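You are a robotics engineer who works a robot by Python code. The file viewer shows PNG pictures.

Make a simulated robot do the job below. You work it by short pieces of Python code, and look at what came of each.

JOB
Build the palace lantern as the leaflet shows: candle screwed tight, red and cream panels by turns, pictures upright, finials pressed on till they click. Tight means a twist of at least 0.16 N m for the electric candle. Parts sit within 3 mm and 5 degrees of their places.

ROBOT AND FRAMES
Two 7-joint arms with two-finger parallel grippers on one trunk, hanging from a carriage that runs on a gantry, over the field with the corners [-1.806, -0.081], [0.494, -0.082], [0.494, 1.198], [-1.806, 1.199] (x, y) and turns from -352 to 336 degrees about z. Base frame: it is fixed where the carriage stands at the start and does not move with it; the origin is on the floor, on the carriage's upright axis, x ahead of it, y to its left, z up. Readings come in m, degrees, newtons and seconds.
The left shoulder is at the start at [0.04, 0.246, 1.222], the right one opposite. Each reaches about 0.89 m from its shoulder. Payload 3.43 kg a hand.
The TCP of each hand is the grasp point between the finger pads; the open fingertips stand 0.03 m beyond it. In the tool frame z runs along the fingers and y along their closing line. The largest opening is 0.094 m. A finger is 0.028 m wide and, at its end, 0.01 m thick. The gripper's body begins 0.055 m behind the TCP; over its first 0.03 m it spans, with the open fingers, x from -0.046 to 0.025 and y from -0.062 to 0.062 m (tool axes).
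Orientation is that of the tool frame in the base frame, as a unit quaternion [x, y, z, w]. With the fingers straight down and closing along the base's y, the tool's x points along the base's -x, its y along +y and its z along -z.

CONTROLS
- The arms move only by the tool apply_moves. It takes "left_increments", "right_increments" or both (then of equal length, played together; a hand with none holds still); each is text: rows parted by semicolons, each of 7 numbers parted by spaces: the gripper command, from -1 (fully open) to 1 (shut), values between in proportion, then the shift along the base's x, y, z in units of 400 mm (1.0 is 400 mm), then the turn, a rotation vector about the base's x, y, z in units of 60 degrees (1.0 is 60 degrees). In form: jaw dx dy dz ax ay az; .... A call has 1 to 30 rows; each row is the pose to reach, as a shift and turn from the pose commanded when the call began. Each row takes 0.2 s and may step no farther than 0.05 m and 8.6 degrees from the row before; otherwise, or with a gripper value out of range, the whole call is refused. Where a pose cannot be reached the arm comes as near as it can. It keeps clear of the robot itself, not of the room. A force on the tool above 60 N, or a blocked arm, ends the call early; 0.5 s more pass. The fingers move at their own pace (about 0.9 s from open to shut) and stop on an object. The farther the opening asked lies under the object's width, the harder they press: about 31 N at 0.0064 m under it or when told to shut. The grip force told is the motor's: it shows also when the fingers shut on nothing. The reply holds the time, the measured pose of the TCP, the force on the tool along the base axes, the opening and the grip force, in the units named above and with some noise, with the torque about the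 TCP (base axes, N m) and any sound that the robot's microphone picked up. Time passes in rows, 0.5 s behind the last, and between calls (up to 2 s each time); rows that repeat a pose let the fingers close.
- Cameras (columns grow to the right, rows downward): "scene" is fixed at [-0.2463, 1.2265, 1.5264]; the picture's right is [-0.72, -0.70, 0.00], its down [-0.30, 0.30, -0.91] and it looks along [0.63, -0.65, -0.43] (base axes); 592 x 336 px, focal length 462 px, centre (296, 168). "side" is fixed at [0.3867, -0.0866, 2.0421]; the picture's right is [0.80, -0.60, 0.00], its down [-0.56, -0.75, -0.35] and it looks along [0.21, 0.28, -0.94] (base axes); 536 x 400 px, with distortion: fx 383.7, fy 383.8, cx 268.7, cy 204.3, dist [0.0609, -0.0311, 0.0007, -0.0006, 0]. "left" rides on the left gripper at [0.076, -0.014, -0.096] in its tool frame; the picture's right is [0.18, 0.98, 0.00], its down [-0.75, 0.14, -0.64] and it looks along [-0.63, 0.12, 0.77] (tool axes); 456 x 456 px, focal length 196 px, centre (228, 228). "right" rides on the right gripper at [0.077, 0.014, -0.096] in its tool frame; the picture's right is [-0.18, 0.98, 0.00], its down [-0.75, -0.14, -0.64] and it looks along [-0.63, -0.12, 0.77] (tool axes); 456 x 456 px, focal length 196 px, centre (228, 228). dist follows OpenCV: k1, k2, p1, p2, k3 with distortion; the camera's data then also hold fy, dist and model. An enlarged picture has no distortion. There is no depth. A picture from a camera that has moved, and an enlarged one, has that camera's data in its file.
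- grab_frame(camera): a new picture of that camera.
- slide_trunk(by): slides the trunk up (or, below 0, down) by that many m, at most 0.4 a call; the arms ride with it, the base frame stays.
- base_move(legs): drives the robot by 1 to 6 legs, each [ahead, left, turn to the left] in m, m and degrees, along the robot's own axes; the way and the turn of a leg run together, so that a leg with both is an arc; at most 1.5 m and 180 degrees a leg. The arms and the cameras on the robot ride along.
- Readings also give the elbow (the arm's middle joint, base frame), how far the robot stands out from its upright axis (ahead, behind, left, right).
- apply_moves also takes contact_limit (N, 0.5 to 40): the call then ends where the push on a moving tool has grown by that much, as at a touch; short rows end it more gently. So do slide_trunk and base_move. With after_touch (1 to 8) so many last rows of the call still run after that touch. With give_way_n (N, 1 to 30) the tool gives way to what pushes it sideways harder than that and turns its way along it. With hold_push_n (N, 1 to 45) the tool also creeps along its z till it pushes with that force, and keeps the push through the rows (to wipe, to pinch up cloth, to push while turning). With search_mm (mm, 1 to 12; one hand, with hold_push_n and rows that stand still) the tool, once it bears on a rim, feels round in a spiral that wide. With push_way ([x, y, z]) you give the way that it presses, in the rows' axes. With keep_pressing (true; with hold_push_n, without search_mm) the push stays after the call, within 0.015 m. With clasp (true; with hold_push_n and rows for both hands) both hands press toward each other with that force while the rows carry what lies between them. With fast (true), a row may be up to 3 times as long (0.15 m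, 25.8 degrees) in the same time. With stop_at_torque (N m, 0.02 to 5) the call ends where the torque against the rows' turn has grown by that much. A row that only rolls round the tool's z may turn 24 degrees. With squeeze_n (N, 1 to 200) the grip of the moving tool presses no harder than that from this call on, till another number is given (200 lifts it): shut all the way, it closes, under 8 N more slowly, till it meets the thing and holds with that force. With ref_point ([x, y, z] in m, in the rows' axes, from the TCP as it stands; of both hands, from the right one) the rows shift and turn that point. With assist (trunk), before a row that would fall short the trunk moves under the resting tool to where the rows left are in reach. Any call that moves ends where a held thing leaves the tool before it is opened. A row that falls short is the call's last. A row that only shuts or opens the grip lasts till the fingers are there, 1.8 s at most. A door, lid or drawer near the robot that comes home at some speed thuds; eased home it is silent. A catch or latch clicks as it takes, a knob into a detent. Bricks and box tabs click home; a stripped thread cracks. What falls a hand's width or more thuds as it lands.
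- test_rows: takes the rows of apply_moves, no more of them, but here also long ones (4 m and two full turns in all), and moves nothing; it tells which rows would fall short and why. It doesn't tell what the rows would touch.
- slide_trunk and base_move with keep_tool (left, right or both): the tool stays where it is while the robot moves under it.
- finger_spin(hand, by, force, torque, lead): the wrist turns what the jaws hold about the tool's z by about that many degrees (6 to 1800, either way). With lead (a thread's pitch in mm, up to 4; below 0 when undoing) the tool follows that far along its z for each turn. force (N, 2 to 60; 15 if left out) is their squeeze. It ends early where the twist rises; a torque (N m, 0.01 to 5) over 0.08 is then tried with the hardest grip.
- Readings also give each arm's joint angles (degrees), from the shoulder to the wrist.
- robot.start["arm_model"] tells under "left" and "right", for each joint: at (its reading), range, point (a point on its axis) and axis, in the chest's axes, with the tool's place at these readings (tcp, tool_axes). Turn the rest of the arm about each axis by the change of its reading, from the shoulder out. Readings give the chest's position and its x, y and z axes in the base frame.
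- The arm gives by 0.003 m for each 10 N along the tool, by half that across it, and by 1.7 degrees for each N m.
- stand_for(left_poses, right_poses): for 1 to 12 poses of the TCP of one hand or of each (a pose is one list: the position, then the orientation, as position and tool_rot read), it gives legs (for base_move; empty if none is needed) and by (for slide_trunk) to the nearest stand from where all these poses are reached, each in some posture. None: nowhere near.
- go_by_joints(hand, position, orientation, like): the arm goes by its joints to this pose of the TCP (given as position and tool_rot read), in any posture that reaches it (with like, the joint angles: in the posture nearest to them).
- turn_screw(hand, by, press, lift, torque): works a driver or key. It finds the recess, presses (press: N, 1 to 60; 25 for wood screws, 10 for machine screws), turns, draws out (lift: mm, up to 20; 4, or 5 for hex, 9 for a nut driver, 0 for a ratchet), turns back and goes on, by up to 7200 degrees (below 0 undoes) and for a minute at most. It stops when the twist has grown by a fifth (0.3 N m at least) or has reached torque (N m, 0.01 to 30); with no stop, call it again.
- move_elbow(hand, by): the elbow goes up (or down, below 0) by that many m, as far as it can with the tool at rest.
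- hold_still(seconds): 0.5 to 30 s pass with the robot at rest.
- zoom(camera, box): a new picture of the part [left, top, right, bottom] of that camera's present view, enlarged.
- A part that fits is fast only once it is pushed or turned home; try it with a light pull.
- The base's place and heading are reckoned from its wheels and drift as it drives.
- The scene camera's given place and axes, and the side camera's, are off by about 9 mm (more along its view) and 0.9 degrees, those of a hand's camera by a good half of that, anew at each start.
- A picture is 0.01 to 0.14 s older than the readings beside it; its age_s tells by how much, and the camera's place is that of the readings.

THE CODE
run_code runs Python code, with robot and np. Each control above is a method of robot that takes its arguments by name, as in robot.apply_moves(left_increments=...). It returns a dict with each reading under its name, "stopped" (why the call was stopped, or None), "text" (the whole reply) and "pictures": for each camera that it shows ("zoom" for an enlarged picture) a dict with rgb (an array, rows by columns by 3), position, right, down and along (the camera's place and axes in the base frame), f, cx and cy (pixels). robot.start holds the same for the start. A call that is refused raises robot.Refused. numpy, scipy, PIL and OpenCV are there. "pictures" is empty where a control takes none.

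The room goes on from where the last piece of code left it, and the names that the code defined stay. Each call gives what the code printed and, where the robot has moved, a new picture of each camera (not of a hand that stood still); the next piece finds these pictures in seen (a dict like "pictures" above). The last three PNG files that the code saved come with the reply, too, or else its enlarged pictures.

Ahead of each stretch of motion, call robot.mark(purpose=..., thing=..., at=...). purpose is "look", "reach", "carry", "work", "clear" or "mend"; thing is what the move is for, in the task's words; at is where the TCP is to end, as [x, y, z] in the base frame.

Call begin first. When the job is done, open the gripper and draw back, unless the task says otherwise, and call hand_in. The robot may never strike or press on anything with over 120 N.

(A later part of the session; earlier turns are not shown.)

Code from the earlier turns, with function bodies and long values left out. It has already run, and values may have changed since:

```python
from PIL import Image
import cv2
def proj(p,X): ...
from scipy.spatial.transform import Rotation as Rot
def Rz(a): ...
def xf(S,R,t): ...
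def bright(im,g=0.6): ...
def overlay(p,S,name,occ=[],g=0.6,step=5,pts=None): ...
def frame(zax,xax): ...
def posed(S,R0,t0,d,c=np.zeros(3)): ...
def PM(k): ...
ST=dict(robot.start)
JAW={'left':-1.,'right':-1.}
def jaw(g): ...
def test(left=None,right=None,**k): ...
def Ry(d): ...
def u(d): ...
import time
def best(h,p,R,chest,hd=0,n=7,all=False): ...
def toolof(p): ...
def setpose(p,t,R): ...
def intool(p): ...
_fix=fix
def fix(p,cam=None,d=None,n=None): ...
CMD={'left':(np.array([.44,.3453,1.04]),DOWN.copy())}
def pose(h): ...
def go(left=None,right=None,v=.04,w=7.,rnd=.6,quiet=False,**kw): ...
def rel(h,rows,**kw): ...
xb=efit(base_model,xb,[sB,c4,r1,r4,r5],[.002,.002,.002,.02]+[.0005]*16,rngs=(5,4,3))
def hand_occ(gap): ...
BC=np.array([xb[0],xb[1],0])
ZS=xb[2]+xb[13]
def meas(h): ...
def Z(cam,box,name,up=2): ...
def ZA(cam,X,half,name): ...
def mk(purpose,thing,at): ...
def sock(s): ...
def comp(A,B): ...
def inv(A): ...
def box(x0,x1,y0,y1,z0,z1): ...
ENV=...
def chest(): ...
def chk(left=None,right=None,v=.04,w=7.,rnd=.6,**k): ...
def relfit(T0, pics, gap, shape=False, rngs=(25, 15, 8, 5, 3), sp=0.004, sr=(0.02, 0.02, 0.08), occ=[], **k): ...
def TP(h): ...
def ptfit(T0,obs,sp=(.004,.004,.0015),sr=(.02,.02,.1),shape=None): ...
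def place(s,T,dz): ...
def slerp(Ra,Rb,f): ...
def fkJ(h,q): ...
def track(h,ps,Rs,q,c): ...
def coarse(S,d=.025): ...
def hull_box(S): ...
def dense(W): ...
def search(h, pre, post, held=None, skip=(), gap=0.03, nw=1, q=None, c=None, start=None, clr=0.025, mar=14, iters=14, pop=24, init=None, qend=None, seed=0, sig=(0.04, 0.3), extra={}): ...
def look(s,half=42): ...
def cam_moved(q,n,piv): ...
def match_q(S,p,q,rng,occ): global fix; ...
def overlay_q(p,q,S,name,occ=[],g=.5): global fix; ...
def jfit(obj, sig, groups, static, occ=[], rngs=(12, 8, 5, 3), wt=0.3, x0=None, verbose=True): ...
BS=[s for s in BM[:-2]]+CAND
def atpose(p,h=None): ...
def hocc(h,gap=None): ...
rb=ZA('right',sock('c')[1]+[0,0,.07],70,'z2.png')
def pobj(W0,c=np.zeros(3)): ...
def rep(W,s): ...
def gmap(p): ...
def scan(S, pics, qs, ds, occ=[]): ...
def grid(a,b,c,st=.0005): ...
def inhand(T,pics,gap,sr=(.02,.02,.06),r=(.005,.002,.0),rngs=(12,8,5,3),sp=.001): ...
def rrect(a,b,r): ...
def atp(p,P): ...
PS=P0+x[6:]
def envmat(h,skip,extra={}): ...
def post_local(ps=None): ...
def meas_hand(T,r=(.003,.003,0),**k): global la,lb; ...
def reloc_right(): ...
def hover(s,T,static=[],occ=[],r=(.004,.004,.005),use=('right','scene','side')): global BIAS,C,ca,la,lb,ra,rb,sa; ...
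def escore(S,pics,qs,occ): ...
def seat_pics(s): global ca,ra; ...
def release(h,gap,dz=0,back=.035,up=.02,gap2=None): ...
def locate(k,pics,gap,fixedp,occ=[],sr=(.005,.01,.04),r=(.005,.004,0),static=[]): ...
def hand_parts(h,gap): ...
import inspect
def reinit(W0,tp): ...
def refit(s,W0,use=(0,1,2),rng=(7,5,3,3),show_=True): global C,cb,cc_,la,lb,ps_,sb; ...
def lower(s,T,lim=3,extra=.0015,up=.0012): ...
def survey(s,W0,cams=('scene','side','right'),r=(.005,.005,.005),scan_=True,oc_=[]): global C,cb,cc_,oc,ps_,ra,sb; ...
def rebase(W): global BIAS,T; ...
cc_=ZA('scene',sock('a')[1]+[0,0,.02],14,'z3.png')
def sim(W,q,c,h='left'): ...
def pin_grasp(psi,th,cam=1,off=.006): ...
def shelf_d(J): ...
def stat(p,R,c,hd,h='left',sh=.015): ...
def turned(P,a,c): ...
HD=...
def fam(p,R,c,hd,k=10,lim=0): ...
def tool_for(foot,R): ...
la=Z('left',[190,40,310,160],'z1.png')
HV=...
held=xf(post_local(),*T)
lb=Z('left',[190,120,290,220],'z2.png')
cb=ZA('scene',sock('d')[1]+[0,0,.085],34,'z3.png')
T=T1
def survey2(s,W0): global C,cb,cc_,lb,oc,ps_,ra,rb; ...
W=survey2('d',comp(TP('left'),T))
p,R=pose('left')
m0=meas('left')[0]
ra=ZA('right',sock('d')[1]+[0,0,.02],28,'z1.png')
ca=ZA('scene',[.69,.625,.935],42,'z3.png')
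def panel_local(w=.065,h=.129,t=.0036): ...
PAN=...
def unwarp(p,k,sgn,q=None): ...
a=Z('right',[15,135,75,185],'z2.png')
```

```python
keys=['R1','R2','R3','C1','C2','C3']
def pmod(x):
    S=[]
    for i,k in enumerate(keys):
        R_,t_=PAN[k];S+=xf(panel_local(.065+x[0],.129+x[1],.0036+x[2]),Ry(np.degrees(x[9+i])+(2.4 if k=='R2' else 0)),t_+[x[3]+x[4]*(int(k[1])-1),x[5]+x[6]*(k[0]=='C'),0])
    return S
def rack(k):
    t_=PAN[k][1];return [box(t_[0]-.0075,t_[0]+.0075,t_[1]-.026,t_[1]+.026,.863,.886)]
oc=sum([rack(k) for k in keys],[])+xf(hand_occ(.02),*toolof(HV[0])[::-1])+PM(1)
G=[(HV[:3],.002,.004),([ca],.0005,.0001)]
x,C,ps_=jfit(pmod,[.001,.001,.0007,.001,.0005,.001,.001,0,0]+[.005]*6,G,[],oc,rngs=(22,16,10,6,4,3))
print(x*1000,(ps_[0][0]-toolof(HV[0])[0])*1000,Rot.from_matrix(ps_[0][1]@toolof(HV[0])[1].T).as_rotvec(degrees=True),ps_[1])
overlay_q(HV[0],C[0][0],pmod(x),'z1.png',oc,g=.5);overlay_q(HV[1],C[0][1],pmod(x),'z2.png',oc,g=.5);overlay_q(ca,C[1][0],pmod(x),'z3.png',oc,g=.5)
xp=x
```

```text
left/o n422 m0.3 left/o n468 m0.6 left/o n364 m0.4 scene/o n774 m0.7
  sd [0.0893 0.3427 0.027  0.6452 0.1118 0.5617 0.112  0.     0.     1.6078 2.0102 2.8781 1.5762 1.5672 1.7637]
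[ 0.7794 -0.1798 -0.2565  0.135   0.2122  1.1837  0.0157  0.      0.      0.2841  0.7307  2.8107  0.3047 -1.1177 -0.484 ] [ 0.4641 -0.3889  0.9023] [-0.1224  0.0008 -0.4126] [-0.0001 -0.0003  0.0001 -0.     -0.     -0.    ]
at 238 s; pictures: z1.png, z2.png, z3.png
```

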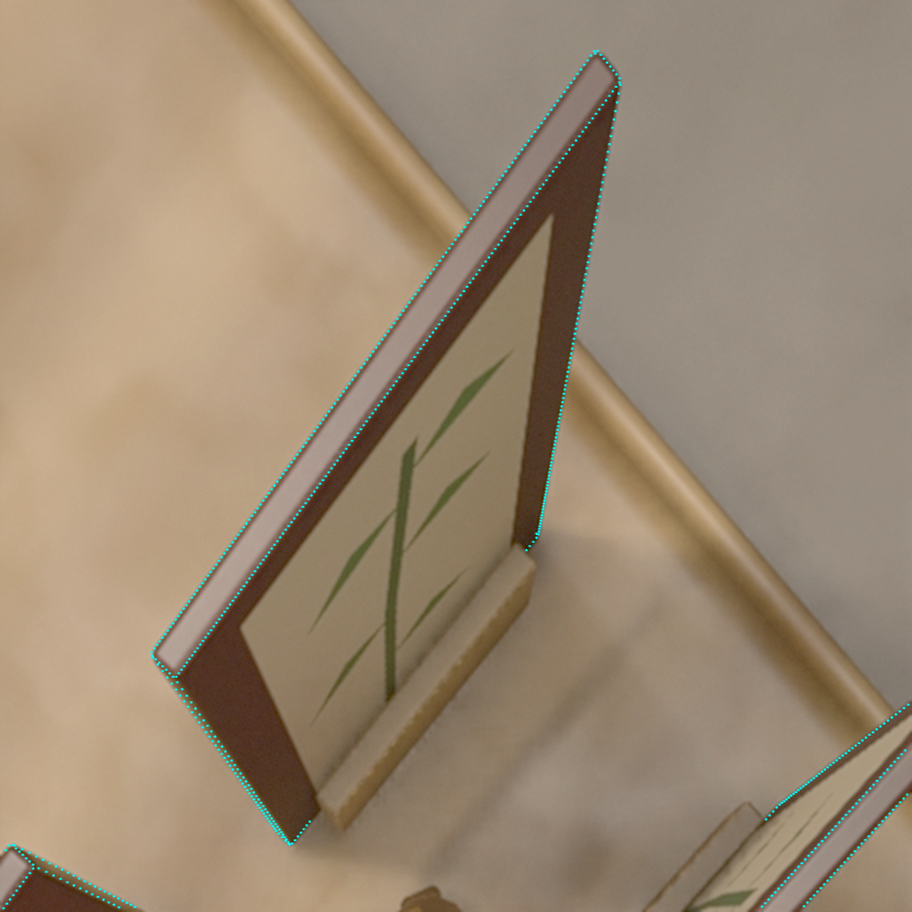

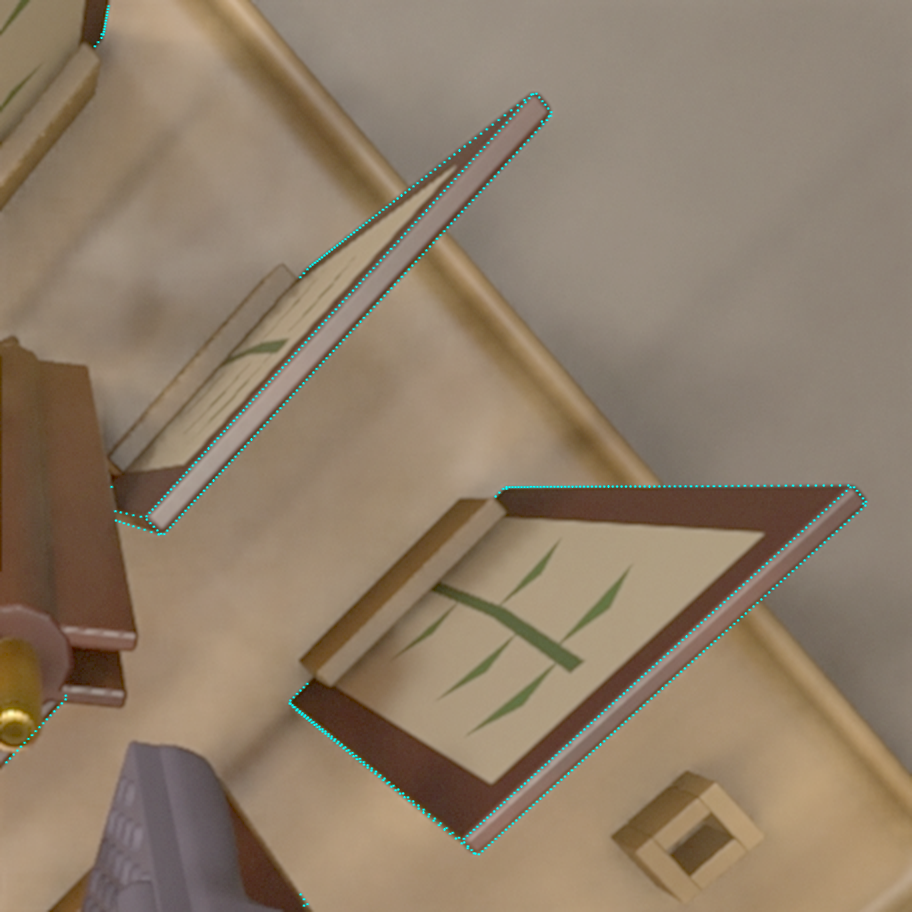

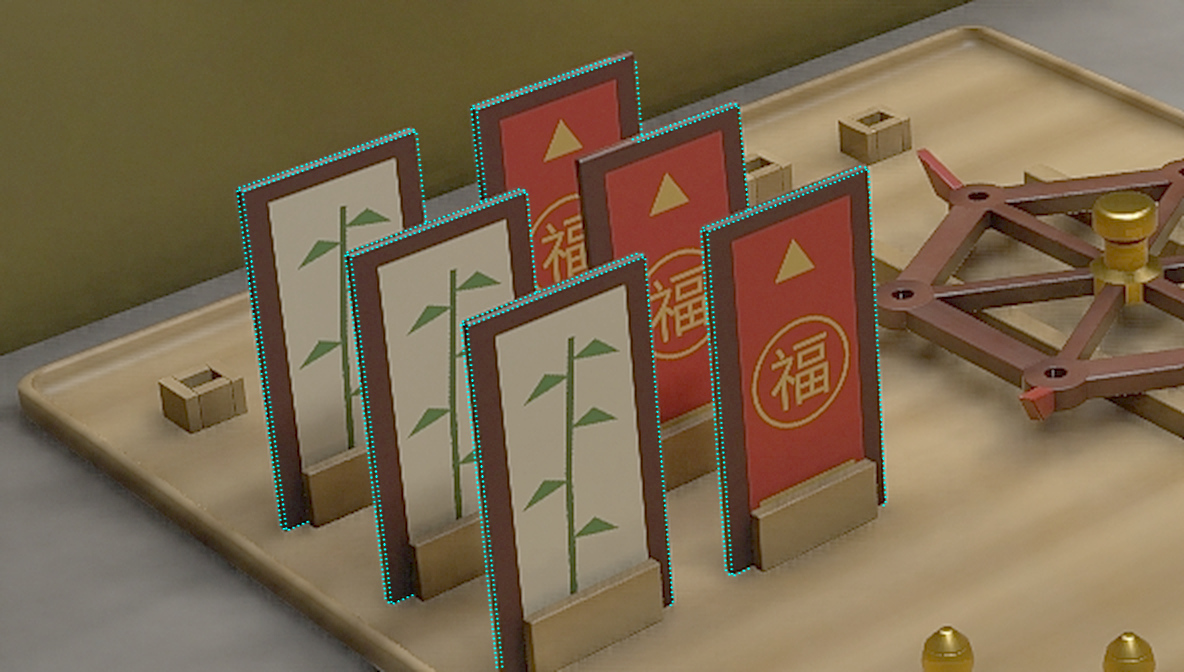

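```python
PW,PH,PTH=.0658,.1288,.0033
def panel_local(w=PW,h=PH,t=PTH):return [box(-t/2,t/2,-w/2,w/2,0,h)]
for i,k in enumerate(keys):
    R_,t_=PAN[k];PAN[k]=(Ry(np.degrees(xp[9+i])+2.4) if k=='R2' else np.eye(3),t_+[xp[3]+xp[4]*(int(k[1])-1),xp[5],0]);ENV[k]=xf(panel_local(),*PAN[k]);ENV['k'+k]=rack(k)
def pgrasp(phi,cam,d=.019,y0=0):
    f=np.radians(phi);zt=-np.array([0,np.sin(f),np.cos(f)]);R=frame(zt,cam*np.array([0,np.cos(f),-np.sin(f)]))
    return R,np.array([0,y0,PH-d+.014*abs(np.tan(f))*.8])-zt*.03
def slot(a,flip=0,dz=0):
    an=xb[3]+np.radians(round((a-np.degrees(xb[3])-30)/60)*60+30);return Rz(an+np.pi*flip),np.r_[np.array(xb[:2])+.085*np.cos(np.pi/6)*np.array([np.cos(an),np.sin(an)]),ZS+dz]
def low(p,R,c=None,hd=None):
    c=chest() if c is None else c;r_=best('left',p,R,c,HD if hd is None else hd,n=6,all=True)
    if r_[1] is None:return np.full(7,np.nan)
    Q=r_[1];Q=Q[Q[:,5]<-40];return Q[np.abs(Q[:,4]).argmin()] if len(Q) else np.full(7,np.nan)
for k in('R1','R3','C1','C3'):
    print(k,*[('phi %d'%phi,low(*comp(PAN[k],pgrasp(phi,1))[::-1]).round()[[1,5,6]].tolist()) for phi in(-20,-10,0,10,20)])
for a in(43,103,163,223,283,343):
    print('side',a,'(lean toward %d for phi>0)'%((a+90)%360))
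    for phi in(-20,-10,0,10,20):
        g=pgrasp(phi,1);print('   ',phi,low(*comp(slot(a,0,.14),g)[::-1]).round(),low(*comp(slot(a),g)[::-1]).round())
```

```text
R1 ('phi -20', [3.0, -70.0, -96.0]) ('phi -10', [-8.0, -74.0, -126.0]) ('phi 0', [-8.0, -81.0, -141.0]) ('phi 10', [-4.0, -89.0, -150.0]) ('phi 20', [2.0, -97.0, -156.0])
R3 ('phi -20', [16.0, -73.0, -93.0]) ('phi -10', [8.0, -75.0, -114.0]) ('phi 0', [7.0, -80.0, -129.0]) ('phi 10', [10.0, -85.0, -138.0]) ('phi 20', [62.0, -45.0, -144.0])
C1 ('phi -20', [2.0, -66.0, -117.0]) ('phi -10', [0.0, -73.0, -138.0]) ('phi 0', [4.0, -80.0, -150.0]) ('phi 10', [11.0, -88.0, -156.0]) ('phi 20', [66.0, -48.0, -159.0])
C3 ('phi -20', [18.0, -68.0, -108.0]) ('phi -10', [16.0, -71.0, -126.0]) ('phi 0', [19.0, -76.0, -135.0]) ('phi 10', [60.0, -46.0, -144.0]) ('phi 20', [52.0, -66.0, -150.0])
side 43 (lean toward 133 for phi>0)
    -20 [101. -29.   8. -78.  -0. -42.   9.] [ 74. -29.  -6. -55.  -1. -40.   9.]
    -10 [  11.  -43.   -2.   89.  118.  -40. -129.] [  0.  -2. -31.  85.   1. -96.   9.]
    0 [  -3.    2.  -34.  113.    1. -109.   12.] [ -4.   3. -34.  92.   1. -87.  12.]
    10 [ -6.   9. -38. 119.   2. -99.  15.] [ -7.   9. -38.  97.  -0. -77.  18.]
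    20 [ -7.  18. -43. 123.   1. -88.  24.] [ -3.  21. -50. 101.  -0. -66.  33.]
side 103 (lean toward 193 for phi>0)
    -20 [  21.   10.  -39.  103. -122.  -41. -156.] [-16. -12. -14.  95.  -0. -95.  51.]
    -10 [ -15.   -3.  -29.  120.   -3. -112.   69.] [-16.  -2. -27.  98.   1. -90.  63.]
    0 [  -9.    9.  -43.  121.    2. -109.   81.] [-10.   9. -43. 100.   1. -86.  81.]
    10 [   2.   17.  -59.  121.    2. -109.   96.] [  2.  18. -62. 100.  -1. -87. 102.]
    20 [  13.   20.  -74.  120.   -0. -112.  111.] [ 15.  20. -82.  98.   2. -91. 117.]
side 163 (lean toward 253 for phi>0)
    -20 [-25.  -1. -36. 124.   1. -91. 129.] [-28.  -8. -26. 102.   0. -70. 117.]
    -10 [ -12.    6.  -47.  121.    2. -100.  144.] [-14.   5. -44.  99.   1. -78. 141.]
    0 [  -4.    5.  -55.  116.    0. -109.  153.] [ -4.   6. -54.  94.   0. -87. 153.]
    10 [  44.   -6.  -82.   93. -120.  -41.  -60.] [  2.   3. -61.  88.   0. -96. 159.]
    20 [  42.  -14.  -81.   80. -129.  -41.  -57.] [   7.   -1.  -66.   80.    1. -103.  162.]
side 223 (lean toward 313 for phi>0)
    -20 [  13.   11.  -72.  112.   -2.  -93. -126.] [  16.   11.  -81.   91.    1.  -72. -120.]
    -10 [   6.    3.  -62.  108.    2. -101. -141.] [   6.    4.  -64.   87.    1.  -79. -138.]
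    0 [   3.   -5.  -54.  102.   -1. -108. -147.] [   3.   -4.  -54.   81.   -0.  -86. -147.]
    10 [   4.  -11.  -49.   96.    1. -115. -153.] [   4.  -11.  -47.   74.   -1.  -93. -153.]
    20 [  98.  -43.   15.  -67.    1.  -47. -156.] [  66.  -43.  -10.  -43.   -2.  -48. -156.]
side 283 (lean toward 13 for phi>0)
    -20 [  21.   -2.  -68.   94.   -1. -108.  -75.] [ 21.  -3. -74.  71.  -1. -87. -69.]
    -10 [  14.   -4.  -56.   95.   -2. -107.  -84.] [ 14.  -4. -60.  73.  -1. -85. -81.]
    0 [   9.   -9.  -45.   94.    1. -107.  -96.] [  8.  -9. -45.  72.   0. -84. -96.]
    10 [   5.  -15.  -34.   93.   -1. -108. -105.] [   5.  -14.  -31.   71.   -0.  -86. -108.]
    20 [   3.  -22.  -24.   90.   -0. -111. -114.] [   6.  -21.  -18.   67.    1.  -89. -120.]
side 343 (lean toward 73 for phi>0)
    -20 [ 98. -50.  -6. -66.  -1. -46. -33.] [ 63. -45. -31. -42.  -2. -47. -30.]
    -10 [  13.   -4.  -44.   94.    1. -114.  -39.] [ 13.  -5. -45.  71.  -1. -92. -36.]
    0 [   6.   -5.  -37.  100.    1. -108.  -45.] [  6.  -4. -37.  78.   0. -85. -45.]
    10 [  -1.   -9.  -28.  105.    0. -102.  -54.] [ -2.  -8. -25.  83.  -0. -80. -57.]
    20 [ -8. -17. -17. 108.  -2. -97. -66.] [ -8. -18.  -9.  86.  -0. -76. -75.]
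at 238 s; pictures: none, as the robot has not moved
```

```python
SLO=np.array([-50,-3,-125,15,-50,-106,-150.]);SHI=np.array([120,125,125,131,50,95,150.])
src=inspect.getsource(search)
src=src.replace('np.maximum(mar-m,0).sum()*.1','(np.maximum(SLO-Q,0)+np.maximum(Q-SHI,0)).sum()*mw').replace('extra={}):','extra={},mw=.4):').replace('def search','def search3').replace('+np.maximum(25-m[-1],0).sum()*.1','+abs(Q[-1,4])*.05')
exec(src)
def qs(A,k=2):print(np.array([a[0] for a in A['left']]).round()[::-1][::k][::-1].astype(int))
GP=pgrasp(-20,-1);Rpk,ppk=comp(PAN['R1'],GP);ph=ppk+[0,0,.032];print(ppk,Rpk.round(2))
p,R=pose('left');pre=[(p+[0,0,.03],R)]
ini=[(np.array([.60,.05,1.11]),slerp(R,Rpk,.2)),(np.array([.65,.33,1.08]),slerp(R,Rpk,.75))]
WL=search3('left',pre,[(ph,Rpk)],gap=.016,init=ini,iters=25,pop=30,sig=(.03,.2),clr=.02)
WL=[(a[0],a[1],jaw(.016)) for a in WL]
j0=JAW['left'];JAW['left']=jaw(.016);A=chk(left=WL+[(ppk,Rpk)],lim=.03);test(left=WL+[(ppk,Rpk)]);JAW['left']=j0;qs(A)
for a in WL:print(a[0].round(3),a[1][:,2].round(2),a[1][:,0].round(2))
```

```text
[0.6314 0.5742 1.0054] [[ 0.   -1.    0.  ]
 [-0.94  0.    0.34]
 [-0.34  0.   -0.94]]
cost 35.3 rows 19 len 0.74 clear 12 arm 58 margin 15 err 0.004 [-31.   1.  41. 102.  -0. -74.  80.]
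left n 22 ik err 0.0001 min margin 15 q end [-30.   2.  38.  96.   1. -70.  81.] el [0.31 0.41 1.31]
   clear: fing-Sd 4.5@0, fing-R1 6.3@20
22 rows: every row is in reach
[[  5  -6 -51  86   1 -93 116]
 [ -4   7 -49 105   2 -89 116]
 [-17  17 -41 119   2 -81 115]
 [-26  19 -31 124   3 -82 114]
 [-35  16 -18 127   4 -84 110]
 [-40  10  -5 127   5 -87 104]
 [-42   4   7 124   6 -87  96]
 [-40  -1  20 119   4 -83  88]
 [-36  -3  31 112   2 -79  83]
 [-31   0  39 103   0 -75  80]
 [-30   2  38  96   1 -70  81]]
[ 0.529 -0.12   1.091] [ 0.    0.01 -1.  ] [-0.78 -0.63 -0.01]
[0.547 0.044 1.121] [ 0.12 -0.25 -0.96] [-0.68 -0.73  0.1 ]
[0.584 0.314 1.094] [-0.01  0.13 -0.99] [-0.2  -0.97 -0.13]
[0.631 0.574 1.037] [ 0.    0.34 -0.94] [ 0.   -0.94 -0.34]
at 238 s; pictures: scene, side
```

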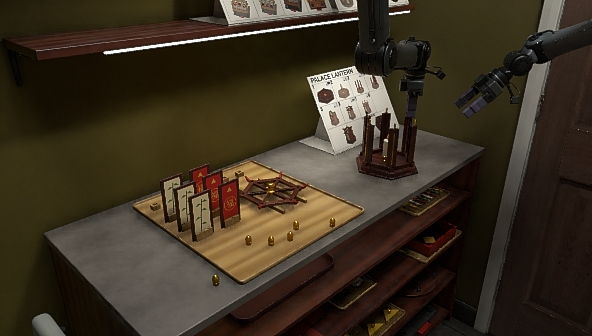

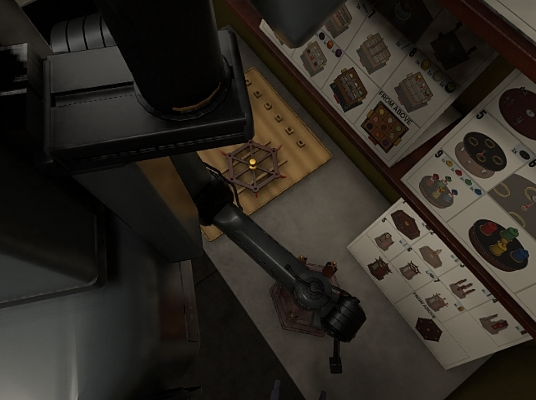

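```python
mk('clear','post',WL[0][0])
r=rel('left',[(jaw(.016),)]);assert ST['left_finger_gap']>.013
mk('reach','red panel',ppk)
r=go(left=WL)
def panobj(W0,c=np.zeros(3)):
    L=panel_local();return lambda x:posed(L,*W0,x,c)[0]
def hand_box(pts,pad=8):
    q=_fix(setpose(dict(robot.start['pictures']['left'],cam='left'),*pose('left')),'left');uv=proj(q,np.array(pts));lo_,hi_=uv.min(0),uv.max(0);c_=(lo_+hi_)/2;h_=max((hi_-lo_).max()/2+pad,38);c_=np.clip(c_,h_,456-h_)
    return [int(round(a)) for a in(c_[0]-h_,c_[1]-h_,c_[0]+h_,c_[1]+h_)]
def corners(S):return np.concatenate([np.r_[s['B'],s['T']] for s in S])
def locate_panel(k):
    global la,cb,C,ps_
    gap=ST['left_finger_gap'];S=ENV[k];la=Z('left',hand_box(corners(S)),'z1.png');cb=ZA('scene',PAN[k][1]+[0,0,.125],20,'z2.png')
    oc=sum([ENV[j] for j in ENV if j!=k and j[-2:] in keys],[]);L0=meas('left');L0=(L0[0]+[.001,-.001,-.001],pose('left')[1])
    q=fix(atp(la,L0));ds=grid(.005,.005,0,st=.0003);sc=scan(S,[la],[q],ds,oc+xf(hand_occ(gap),L0[1],L0[0]));d=-ds[sc.argmax()];print('scan',d*1000);L0=(L0[0]+d,L0[1])
    x,C,ps_=jfit(panobj(PAN[k]),[.0003,.0005,.0002,.001,.004,.004],[([atp(la,L0)],.0015,.004),([cb],.0004,.0001)],[],oc+xf(hand_occ(gap),L0[1],L0[0]),rngs=(12,8,5,3))
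    PAN[k]=posed([],*PAN[k],x)[1:];ENV[k]=xf(panel_local(),*PAN[k]);L=ps_[0];print('panel',x*1000,'true-reading',(L[0]-meas('left')[0])*1000,Rot.from_matrix(L[1]@meas('left')[1].T).as_rotvec(degrees=True))
    overlay_q(la,C[0][0],ENV[k],'z1.png',oc+xf(hand_occ(gap),L[1],L[0]),g=.5);overlay_q(cb,C[1][0],ENV[k]+xf(hand_parts('left',gap)['fing'][:2],L[1],L[0]),'z2.png',oc,g=.45)
    return L
L=locate_panel('R1')
```

```text
left [ 0.5305 -0.1221  1.0604] F [-1.0, 0.0, -0.1] T [0.03, 0.01, -0.01] gap 0.0154 g 0.0 q [7.4, -8.9, -51.5, 76.5, 0.4, -88.7, 115.6] el [0.4502, 0.2259, 1.2946]
  | left joints allow a turn about the tool's z of: [70.0, -10.0]
left [0.6331 0.5725 1.0358] F [-0.7, 0.3, -0.1] T [-0.01, 0.0, -0.01] gap 0.0154 g 0.1 q [-30.6, 1.0, 39.9, 101.3, 0.0, -74.3, 80.4] el [0.2988, 0.4092, 1.3152]
  | left joints allow a turn about the tool's z of: [360.0, -130.0]
  left err mm [-0.  -0.1 -1.1] deg [0.04 0.29 0.22]
scan [ 1.1 -4.  -0. ]
left/o n262 m0.8 scene/o n203 m0.4
  sd [0.276  0.3598 0.1855 0.9399 2.3423 2.1152]
panel [0.0863 0.0445 0.0489 0.0092 0.3202 1.7236] true-reading [ 2.3796 -5.2443  0.4105] [-0.0494 -0.1975 -0.3812]
at 243 s; pictures: scene, left, side, z1.png, z2.png
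```

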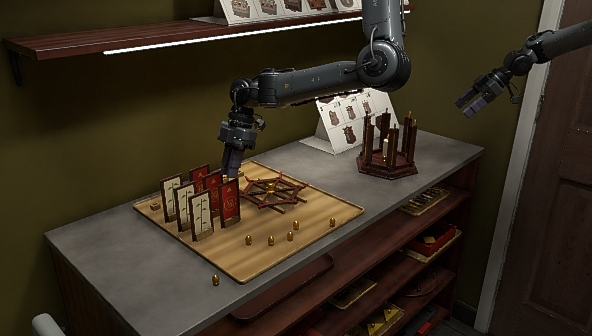

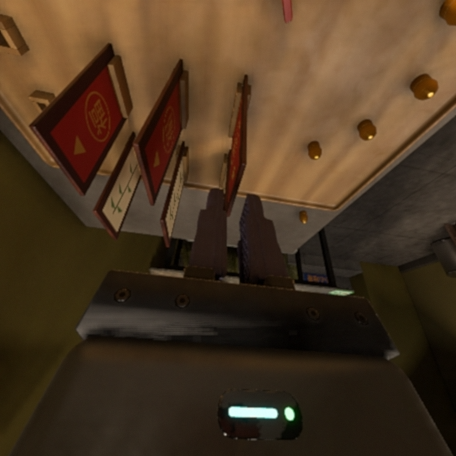

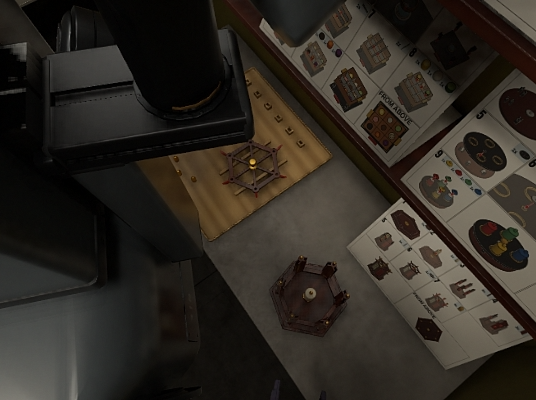

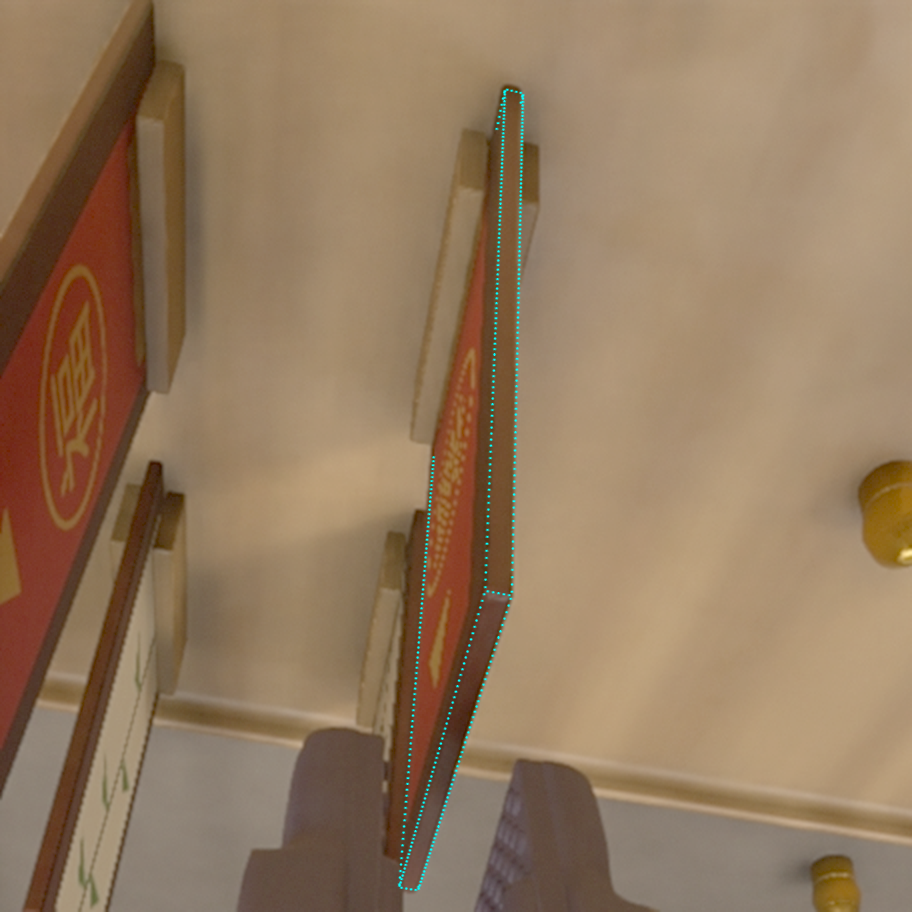

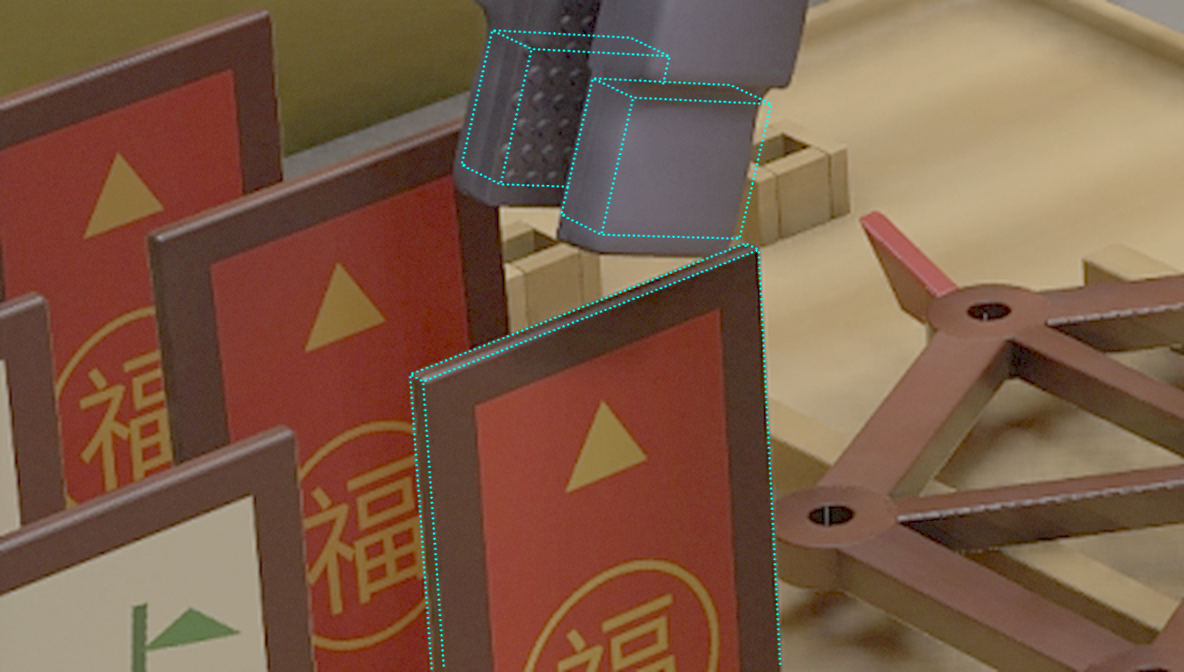

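```python
SP={s:sock(s) for s in 'abcdef'};PLACED={}
def stat_model(skip=()):return BS+sum([xf(post_local(),*SP[s]) for s in SP if s not in skip],[])+sum([xf(panel_local(),*PLACED[k]) for k in PLACED],[])
def fit_posts(show_=True):
    global C,ps_
    ks='abcdef';pl=post_local();X=np.r_[BC[:2],.99]
    sa=ZA('side',np.r_[BC[:2],1.0],44,'z1.png');ca=ZA('scene',X,40,'z2.png');ra=ZA('right',X,75,'z3.png')
    def mod(x):return sum([posed(pl,*SP[s],x[6*i:6*i+6])[0] for i,s in enumerate(ks)],[])
    st=BS+sum([xf(panel_local(),*PLACED[k]) for k in PLACED],[]);oc=hocc('left')+hocc('right')
    x,C,ps_=jfit(mod,[.0004,.0004,.0002,.006,.006,.03]*6,[([sa],.001,.0002),([ca],.001,.0002),([atpose(ra)],.0006,.002)],st,oc,rngs=(7,5,3,3),verbose=False)
    for i,s in enumerate(ks):
        SP[s]=posed([],*SP[s],x[6*i:6*i+6])[1:];ENV['S'+s]=xf(pl,*SP[s]);R0,t0=sock(s)
        print(s,'foot',((SP[s][1]-t0)*1000).round(1),'top',((SP[s][1]+SP[s][0][:,2]*.14-t0-[0,0,.14])*1000).round(1),'yaw %.1f'%Rot.from_matrix(SP[s][0]@R0.T).as_rotvec(degrees=True)[2])
    CMD['right']=ps_[2];print(ps_[0],ps_[1])
    if show_:
        for p_,c_,n in zip((sa,ca,ra),C,('z1.png','z2.png','z3.png')):overlay_q(p_,c_[0],stat_model(),n,oc,g=.45)
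t0=time.time(); fit_posts(); print(time.time()-t0)
```

```text
a foot [0.2 0.3 0. ] top [0.  0.8 0. ] yaw 0.8
b foot [ 0.1 -0.   0. ] top [0.5 0.2 0. ] yaw -0.8
c foot [-0.2  0.   0. ] top [-0.4  0.1  0. ] yaw -2.1
d foot [0.  0.1 0. ] top [-0.1 -0.1  0. ] yaw -0.1
e foot [-0.2  0.1  0.1] top [-0.2  0.   0.1] yaw -1.1
f foot [-0.2 -0.   0. ] top [-0.4  0.2  0. ] yaw 1.2
[-0.0004 -0.0001  0.0016 -0.      0.      0.    ] [-0.0001 -0.0003 -0.0005  0.      0.     -0.    ]
15.29346752166748
at 243 s; pictures: z1.png, z2.png, z3.png
```

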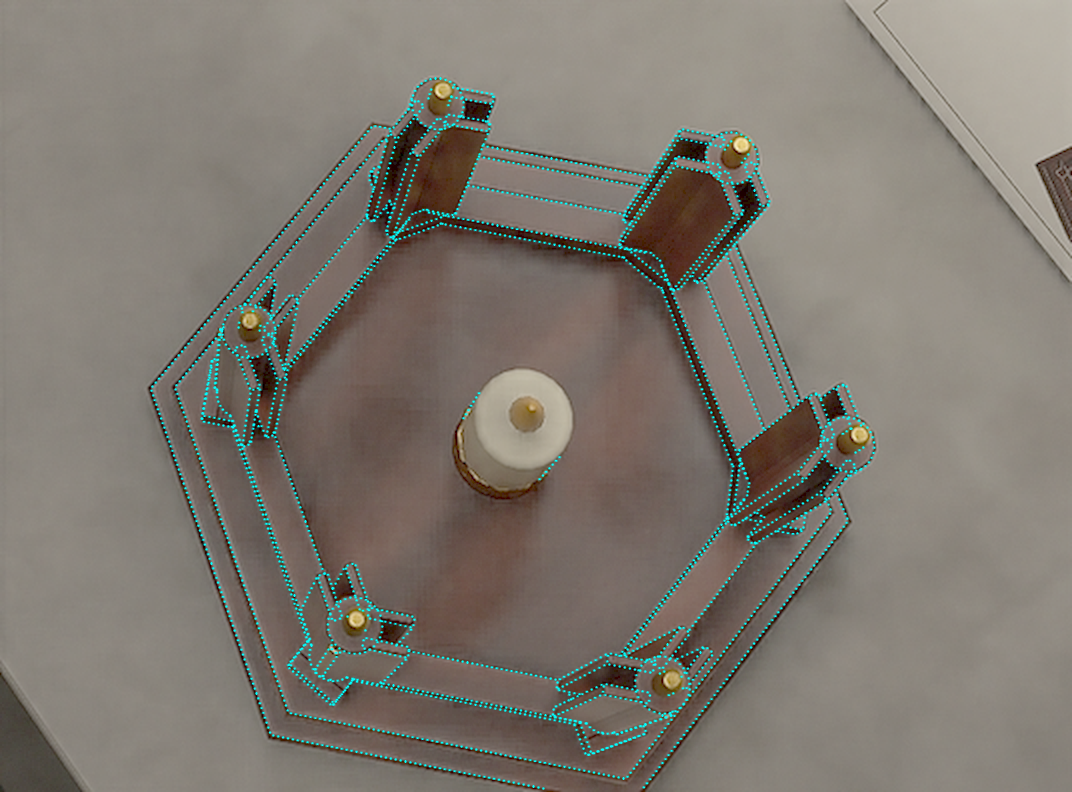

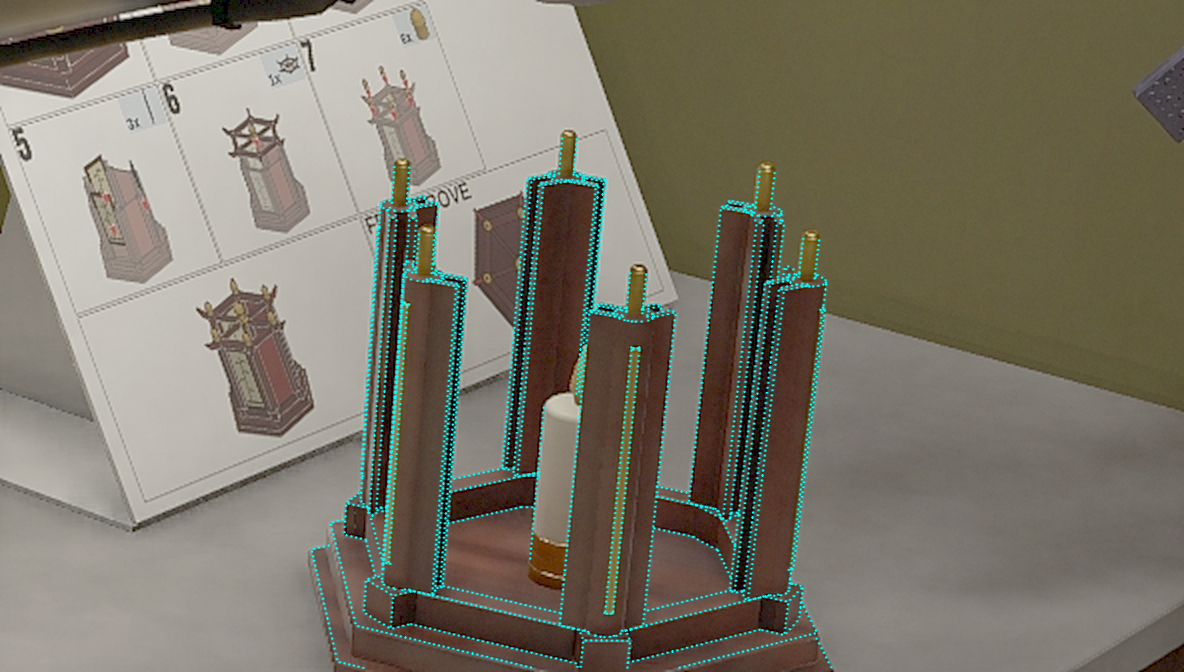

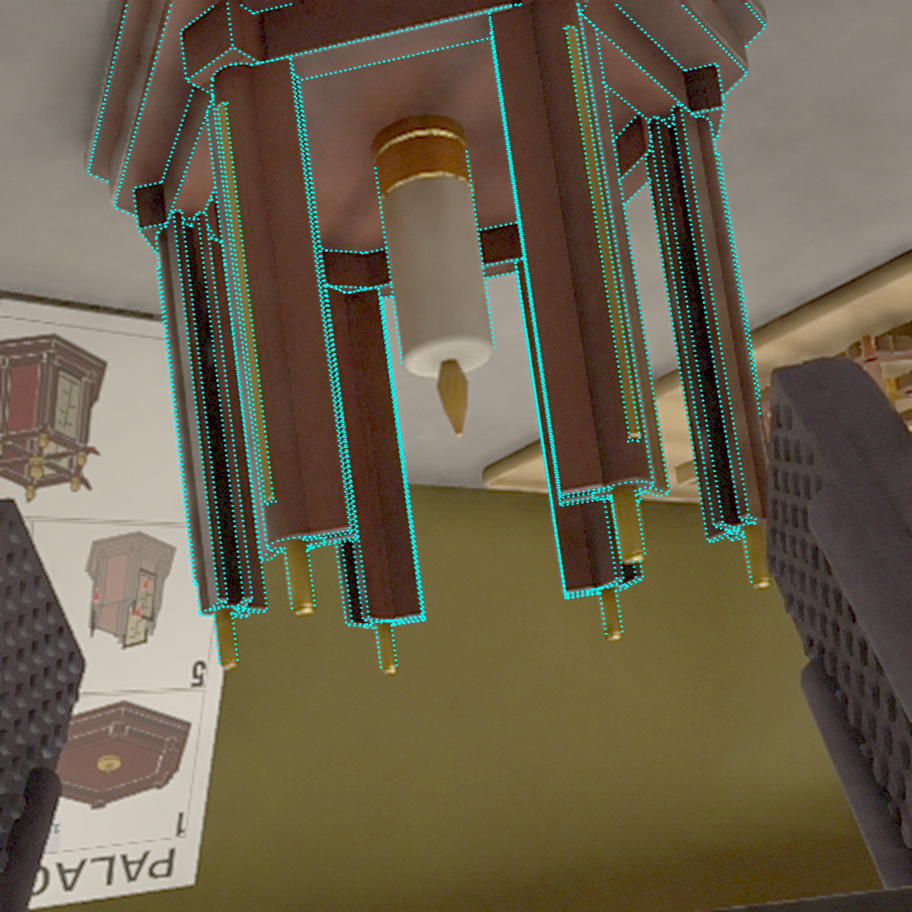

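```python
SIDE={43:'ba',103:'af',163:'fe',223:'ed',283:'dc',343:'cb'}
def slot2(a,flip=0,dz=0,h=PS[0]):
    # frame between the two grooves, taken at height h
    s1,s2=SIDE[a];g1=SP[s1][1]+SP[s1][0]@(u(120)*.0126+[0,0,h]);g2=SP[s2][1]+SP[s2][0]@(u(-120)*.0126+[0,0,h])
    y=g2-g1;y[2]=0;y/=np.linalg.norm(y);R=np.c_[np.cross(y,[0,0,1]),y,[0,0,1]]@Rz(np.pi*flip);m=(g1+g2)/2
    return R,np.r_[m[:2],ZS+dz]
def pplace(a,flip,T,dz,h=PS[0]):R,t=comp(slot2(a,flip,dz,h),inv(T));return t,R
for a in SIDE:print(a,(slot2(a)[1]-slot(a)[1])*1000,Rot.from_matrix(slot2(a)[0]@slot(a)[0].T).as_rotvec(degrees=True)[2].round(2))
def inhand_panel(T,name='z1.png'):
    gap=ST['left_finger_gap'];la=Z('left',hand_box(corners(xf(panel_local(),*comp(TP('left'),T)))),name);I=[intool(la)]
    ds=grid(.003,.002,.003,st=.0003);sc=scan(xf(panel_local(),*T),I,[fix(I[0])],ds,hand_occ(gap));T=(T[0],T[1]+ds[sc.argmax()]);c=np.array([0,0,.115])
    x,C,_=jfit(panobj(T,c),[.001]*3+[.01,.004,.004],[(I,0,0)],[],hand_occ(gap),rngs=(10,7,5,3));T=posed([],*T,x,c)[1:]
    overlay(I[0],xf(panel_local(),*T),name,hand_occ(gap),g=.5);print('top edge middle in tool',(T[1]+T[0][:,2]*PH)*1000,'normal',T[0][:,0].round(4));return T
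def take_panel(k,GP,L):
    CMD['left']=L;Rpk,ppk=comp(PAN[k],GP)
    r=go(left=[(ppk+[0,0,.022],Rpk,jaw(.012)),(ppk,Rpk,jaw(.012))],v=.012);return r
r=take_panel('R1',GP,L)
T=inhand_panel(inv(GP))
```

```text
43 [0.3816 0.6065 0.    ] -0.11
103 [-0.1588  0.5438  0.    ] 0.0
163 [-0.0264  0.0536  0.    ] 0.15
223 [-0.201  -0.0977  0.    ] 0.27
283 [-0.2468  0.2002  0.    ] 0.68
343 [0.1793 0.0819 0.    ] -0.08
left [0.6317 0.578  1.0064] F [-0.3, 0.5, 0.0] T [-0.01, -0.02, -0.03] gap 0.0116 g 0.0 q [-29.4, 2.2, 38.9, 95.0, 1.2, -69.5, 80.4] el [0.3081, 0.4106, 1.3127]
  | left joints allow a turn about the tool's z of: [360.0, -110.0]
  left err mm [-1.6  5.3  1.5] deg [0.04 0.27 0.12]
left/o n257 m0.8
  sd [0.411  0.1504 0.8074 4.9813 1.2137 2.1963]
top edge middle in tool [-6.2426  0.5963 18.9935] normal [-0.0006 -1.     -0.0029]
at 245 s; pictures: scene, left, side, z1.png
```

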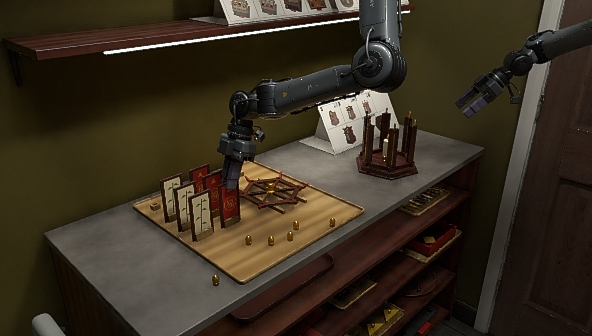

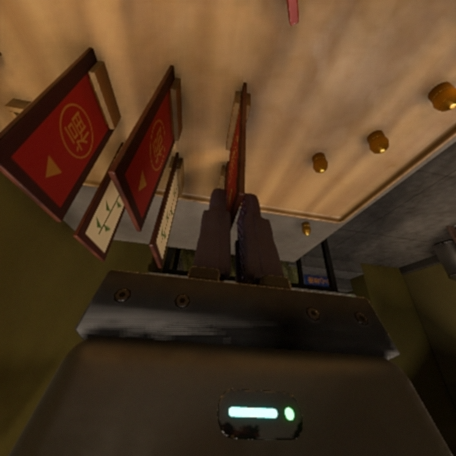

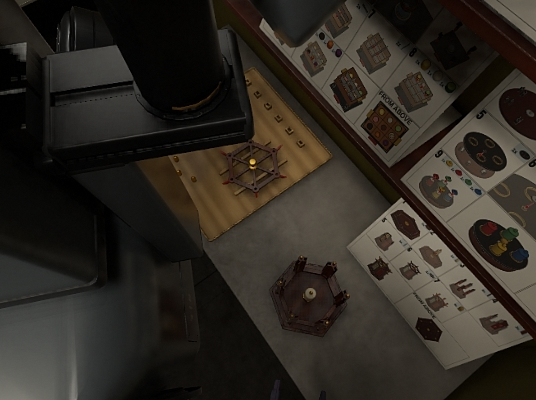

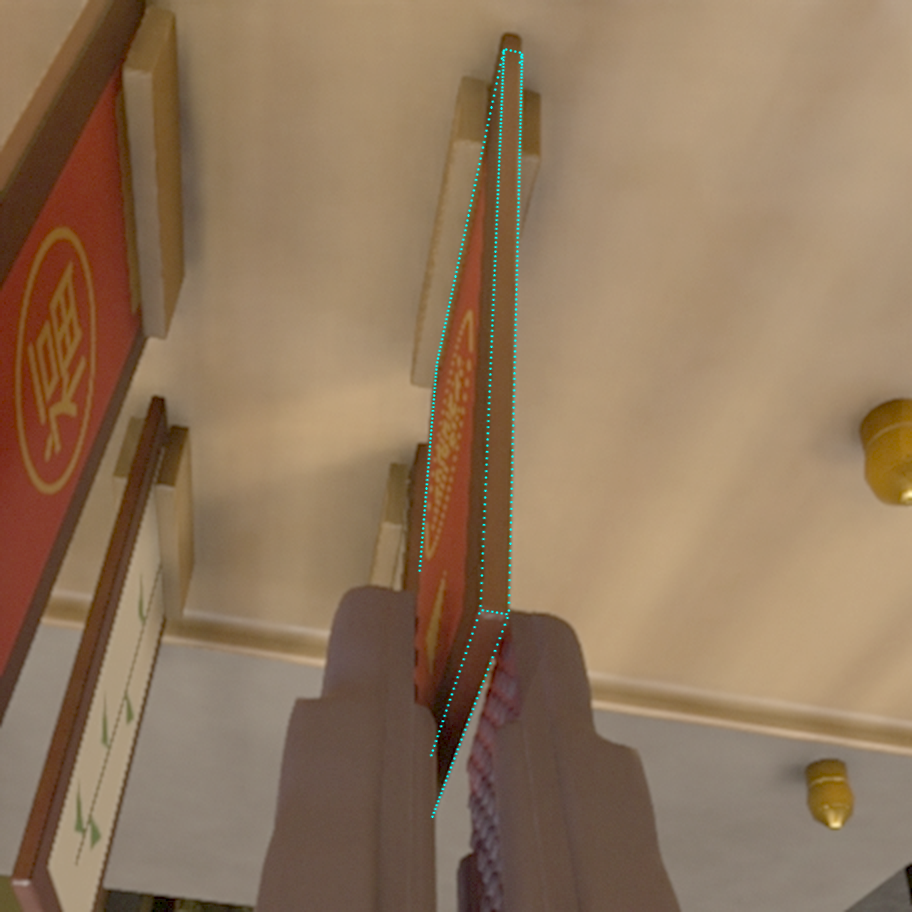

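```python
def plan_carry(k,a,toward,T,ini=None,iters=25,clr=.02,hov=.009,lift=.03,seed=0):
    global flip,held
    p,R=pose('left');held=xf(panel_local(),*T)
    flip=int(np.argmax([pplace(a,f,T,0)[1][:,0]@u(toward) for f in(0,1)]));pe,Re=pplace(a,flip,T,PS[0]+hov)
    pre=[(p+[0,0,lift],R)]
    y0=np.degrees(np.arctan2(R[1,0],R[0,0]));dy=(toward-y0+260)%360-260;print('yaw change',dy)
    def Rm(f):return Rz(np.radians(dy*f))@slerp(R,Rz(np.radians(-dy))@Re,f)
    ini=ini or [(np.array([.64,.36,1.08]),Rm(.3)),(np.array([.62,.15,1.17]),Rm(.7))]
    W_=search3('left',pre,[(pe+[0,0,.018],Re),(pe,Re)],held=held,gap=.004,init=ini,iters=iters,pop=30,sig=(.03,.2),clr=clr,skip=(k,'k'+k),seed=seed)
    A=chk(left=W_+[pplace(a,flip,T,0)],held=held,lim=.025,skip=(k,));test(left=W_+[pplace(a,flip,T,0)]);qs(A)
    for w_ in W_:print(w_[0].round(3),w_[1][:,2].round(2),w_[1][:,0].round(2))
    return W_
T=inv(GP);WC=plan_carry('R1',43,133,T)
```

```text
yaw change -137.10988117868078
cost 32.9 rows 21 len 0.64 clear 10 arm 58 margin 14 err 0.004 [ -9.  15. -35. 123. -21. -87.  38.]
left n 27 ik err 0.0001 min margin 14 q end [  3.  25. -56. 101.  -9. -65.  48.] el [0.51 0.42 1.3 ]
   clear: held-kR1 -7.0@0, held-base 0.0@26, held-Sb 0.6@26, held-Sa 0.7@26, fing-Sa 3.6@26, fing-Sb 13.8@26, held-tray 15.2@0, held-crown 18.4@3, held-table 18.5@0, held-C1 18.7@0
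27 rows: every row is in reach
[[-30   1  40  98   0 -72  80]
 [-35   3  35 106   0 -74  78]
 [-41   9  24 112   2 -75  77]
 [-46  18  14 117   4 -76  77]
 [-47  29   4 122   6 -78  77]
 [-45  39  -5 125   6 -81  77]
 [-38  44 -14 128   2 -84  75]
 [-28  40 -22 130  -5 -88  68]
 [-19  31 -25 129 -11 -93  57]
 [-14  23 -29 128 -15 -94  48]
 [-11  17 -33 126 -19 -92  41]
 [ -8  17 -38 120 -21 -84  41]
 [  0  25 -51 108 -14 -71  48]
 [  3  25 -56 101  -9 -65  48]]
[0.63  0.58  1.037] [-0.01  0.34 -0.94] [ 0.   -0.94 -0.34]
[0.643 0.368 1.12 ] [ 0.28  0.31 -0.91] [-0.91 -0.22 -0.36]
[0.647 0.147 1.168] [ 0.29  0.02 -0.96] [-0.88  0.39 -0.26]
[0.603 0.021 1.198] [ 0.23 -0.25 -0.94] [-0.64  0.69 -0.34]
[0.603 0.021 1.18 ] [ 0.23 -0.25 -0.94] [-0.64  0.69 -0.34]
at 245 s; pictures: scene, side
```

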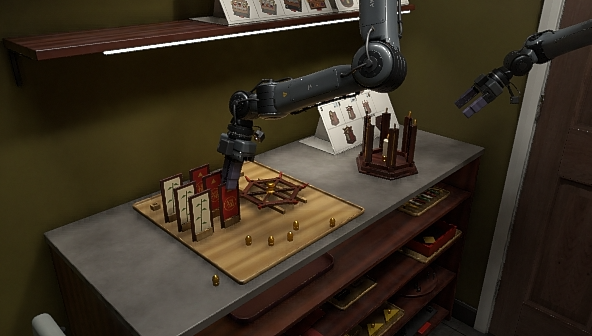

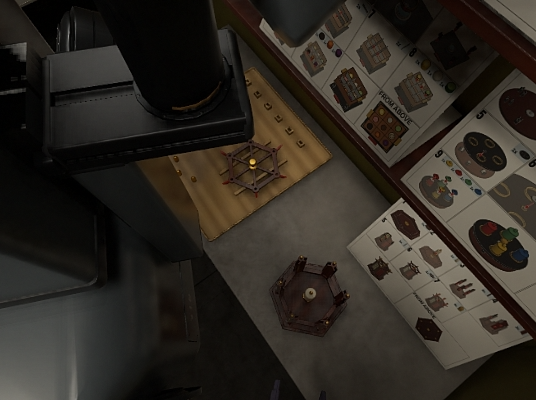

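```python
WC[0]=(pose('left')[0]+[0,0,.045],WC[0][1]);test(left=WC)
def carry_panel(k,a,WC,what):
    global T
    r=rel('left',[(1,)],squeeze_n=34);assert .0015<ST['left_finger_gap']<.0045,ST['left_finger_gap']
    ENV.pop(k);mk('carry',what,pplace(a,flip,T,0)[0])
    r=go(left=WC);return r
def survey_panel(a,W0,scan_=True,r=(.005,.005,.005)):
    global la,lb,cb,cc_,ra,rb,C,ps_,oc,T
    X=slot2(a,0,PS[0])[1];S0=xf(panel_local(),*W0);gap=ST['left_finger_gap']
    cb=ZA('scene',X+[0,0,.055],32,'z1.png');cc_=ZA('scene',X,16,'z3.png');ra=ZA('right',X+[0,0,.02],45,'z1.png')
    la=Z('left',hand_box(corners(S0)),'z2.png');lb=Z('left',hand_box(np.r_[S0[0]['B'],[SP[s][1]+[0,0,.13] for s in SIDE[a]]],14),'z2.png')
    oc=hocc('left')+hocc('right');st=stat_model()
    if scan_:
        pics=[cb,cc_,atpose(ra)];Q=[fix(p) for p in pics];ds=grid(*r,st=.0005);sc=scan(S0,pics,Q,ds,oc+st);d=ds[sc.argmax()];print('scan',d*1000);W0=(W0[0],W0[1]+d)
    L0=comp(W0,inv(T))[::-1]
    if scan_:
        ds=grid(.004,.004,0,st=.0003);sc=scan(st,[la,lb],[fix(atp(la,L0)),fix(atp(lb,L0))],ds,xf(panel_local(),*W0)+oc);d2=-ds[sc.argmax()];print('left scan',d2*1000)
        if np.linalg.norm(d2)<.003:L0=(L0[0]+d2,L0[1]);W0=(W0[0],W0[1]+d2*.7)
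    G=[([cb,cc_],.0008,.0002),([atpose(ra)],.0005,.0015),([atp(la,L0),atp(lb,L0)],.002,.005)]
    x,C,ps_=jfit(panobj(W0),[.002]*3+[.015,.01,.01],G,st,oc,rngs=(10,7,5,3,3))
    W=posed([],*W0,x)[1:];Rs,ts=slot2(a,flip,PS[0]);print('bottom edge vs groove mouth (across,along,up) mm',Rs.T@(W[1]-ts)*1000,'rot',Rot.from_matrix(Rs.T@W[0]).as_rotvec(degrees=True))
    S=xf(panel_local(),*W)+st;overlay_q(ra,C[1][0],S,'z1.png',oc,g=.45);overlay_q(lb,C[2][1],S,'z2.png',oc,g=.45);overlay_q(cb,C[0][0],S,'z3.png',oc,g=.45)
    L=ps_[2];print('left true-reading',(L[0]-meas('left')[0])*1000,Rot.from_matrix(L[1]@meas('left')[1].T).as_rotvec(degrees=True));CMD['left']=L;T=comp(inv(TP('left')),W)
    return W
r=carry_panel('R1',43,WC,'red panel')
W=survey_panel(43,comp(TP('left'),T))
```

```text
24 rows: every row is in reach
left [0.6317 0.578  1.0063] F [-0.1, 0.2, 0.7] T [0.0, 0.01, 0.03] gap 0.0029 g 30.6 q [-29.4, 2.2, 38.9, 95.0, 1.2, -69.5, 80.3] el [0.3081, 0.4106, 1.3127]
  | left joints allow a turn about the tool's z of: [360.0, -110.0]
left [0.6042 0.019  1.1792] F [-1.6, 0.8, 0.3] T [-0.04, 0.03, 0.0] gap 0.0029 g 30.6 q [-9.1, 14.5, -34.9, 122.8, -22.8, -87.2, 39.4] el [0.4309, 0.3933, 1.2863]
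  | left joints allow a turn about the tool's z of: [250.0, -200.0]
  left err mm [-0.4 -0.  -0.1] deg [-0.14 -0.01  0.16]
scan [-1.   2.5  0.5]
left scan [ 1.  -2.3 -0. ]
scene/o n149 m0.7 scene/s n993 m0.8 scene/o n124 m1.0 scene/s n1264 m1.2 right/o n206 m0.3 right/s n1678 m0.8 left/o n237 m1.1 left/s n917 m0.9 left/o n272 m0.7 left/s n1143 m1.0
  sd [0.0826 0.082  0.1395 1.8275 0.7985 1.178 ]
bottom edge vs groove mouth (across,along,up) mm [-0.4444 -2.0682  9.7268] rot [ 0.2081 -0.3892  0.066 ]
left true-reading [0.8209 1.2841 0.103 ] [-0.1981  0.1115 -0.1626]
at 251 s; pictures: scene, left, side, z1.png, z2.png, z3.png
```

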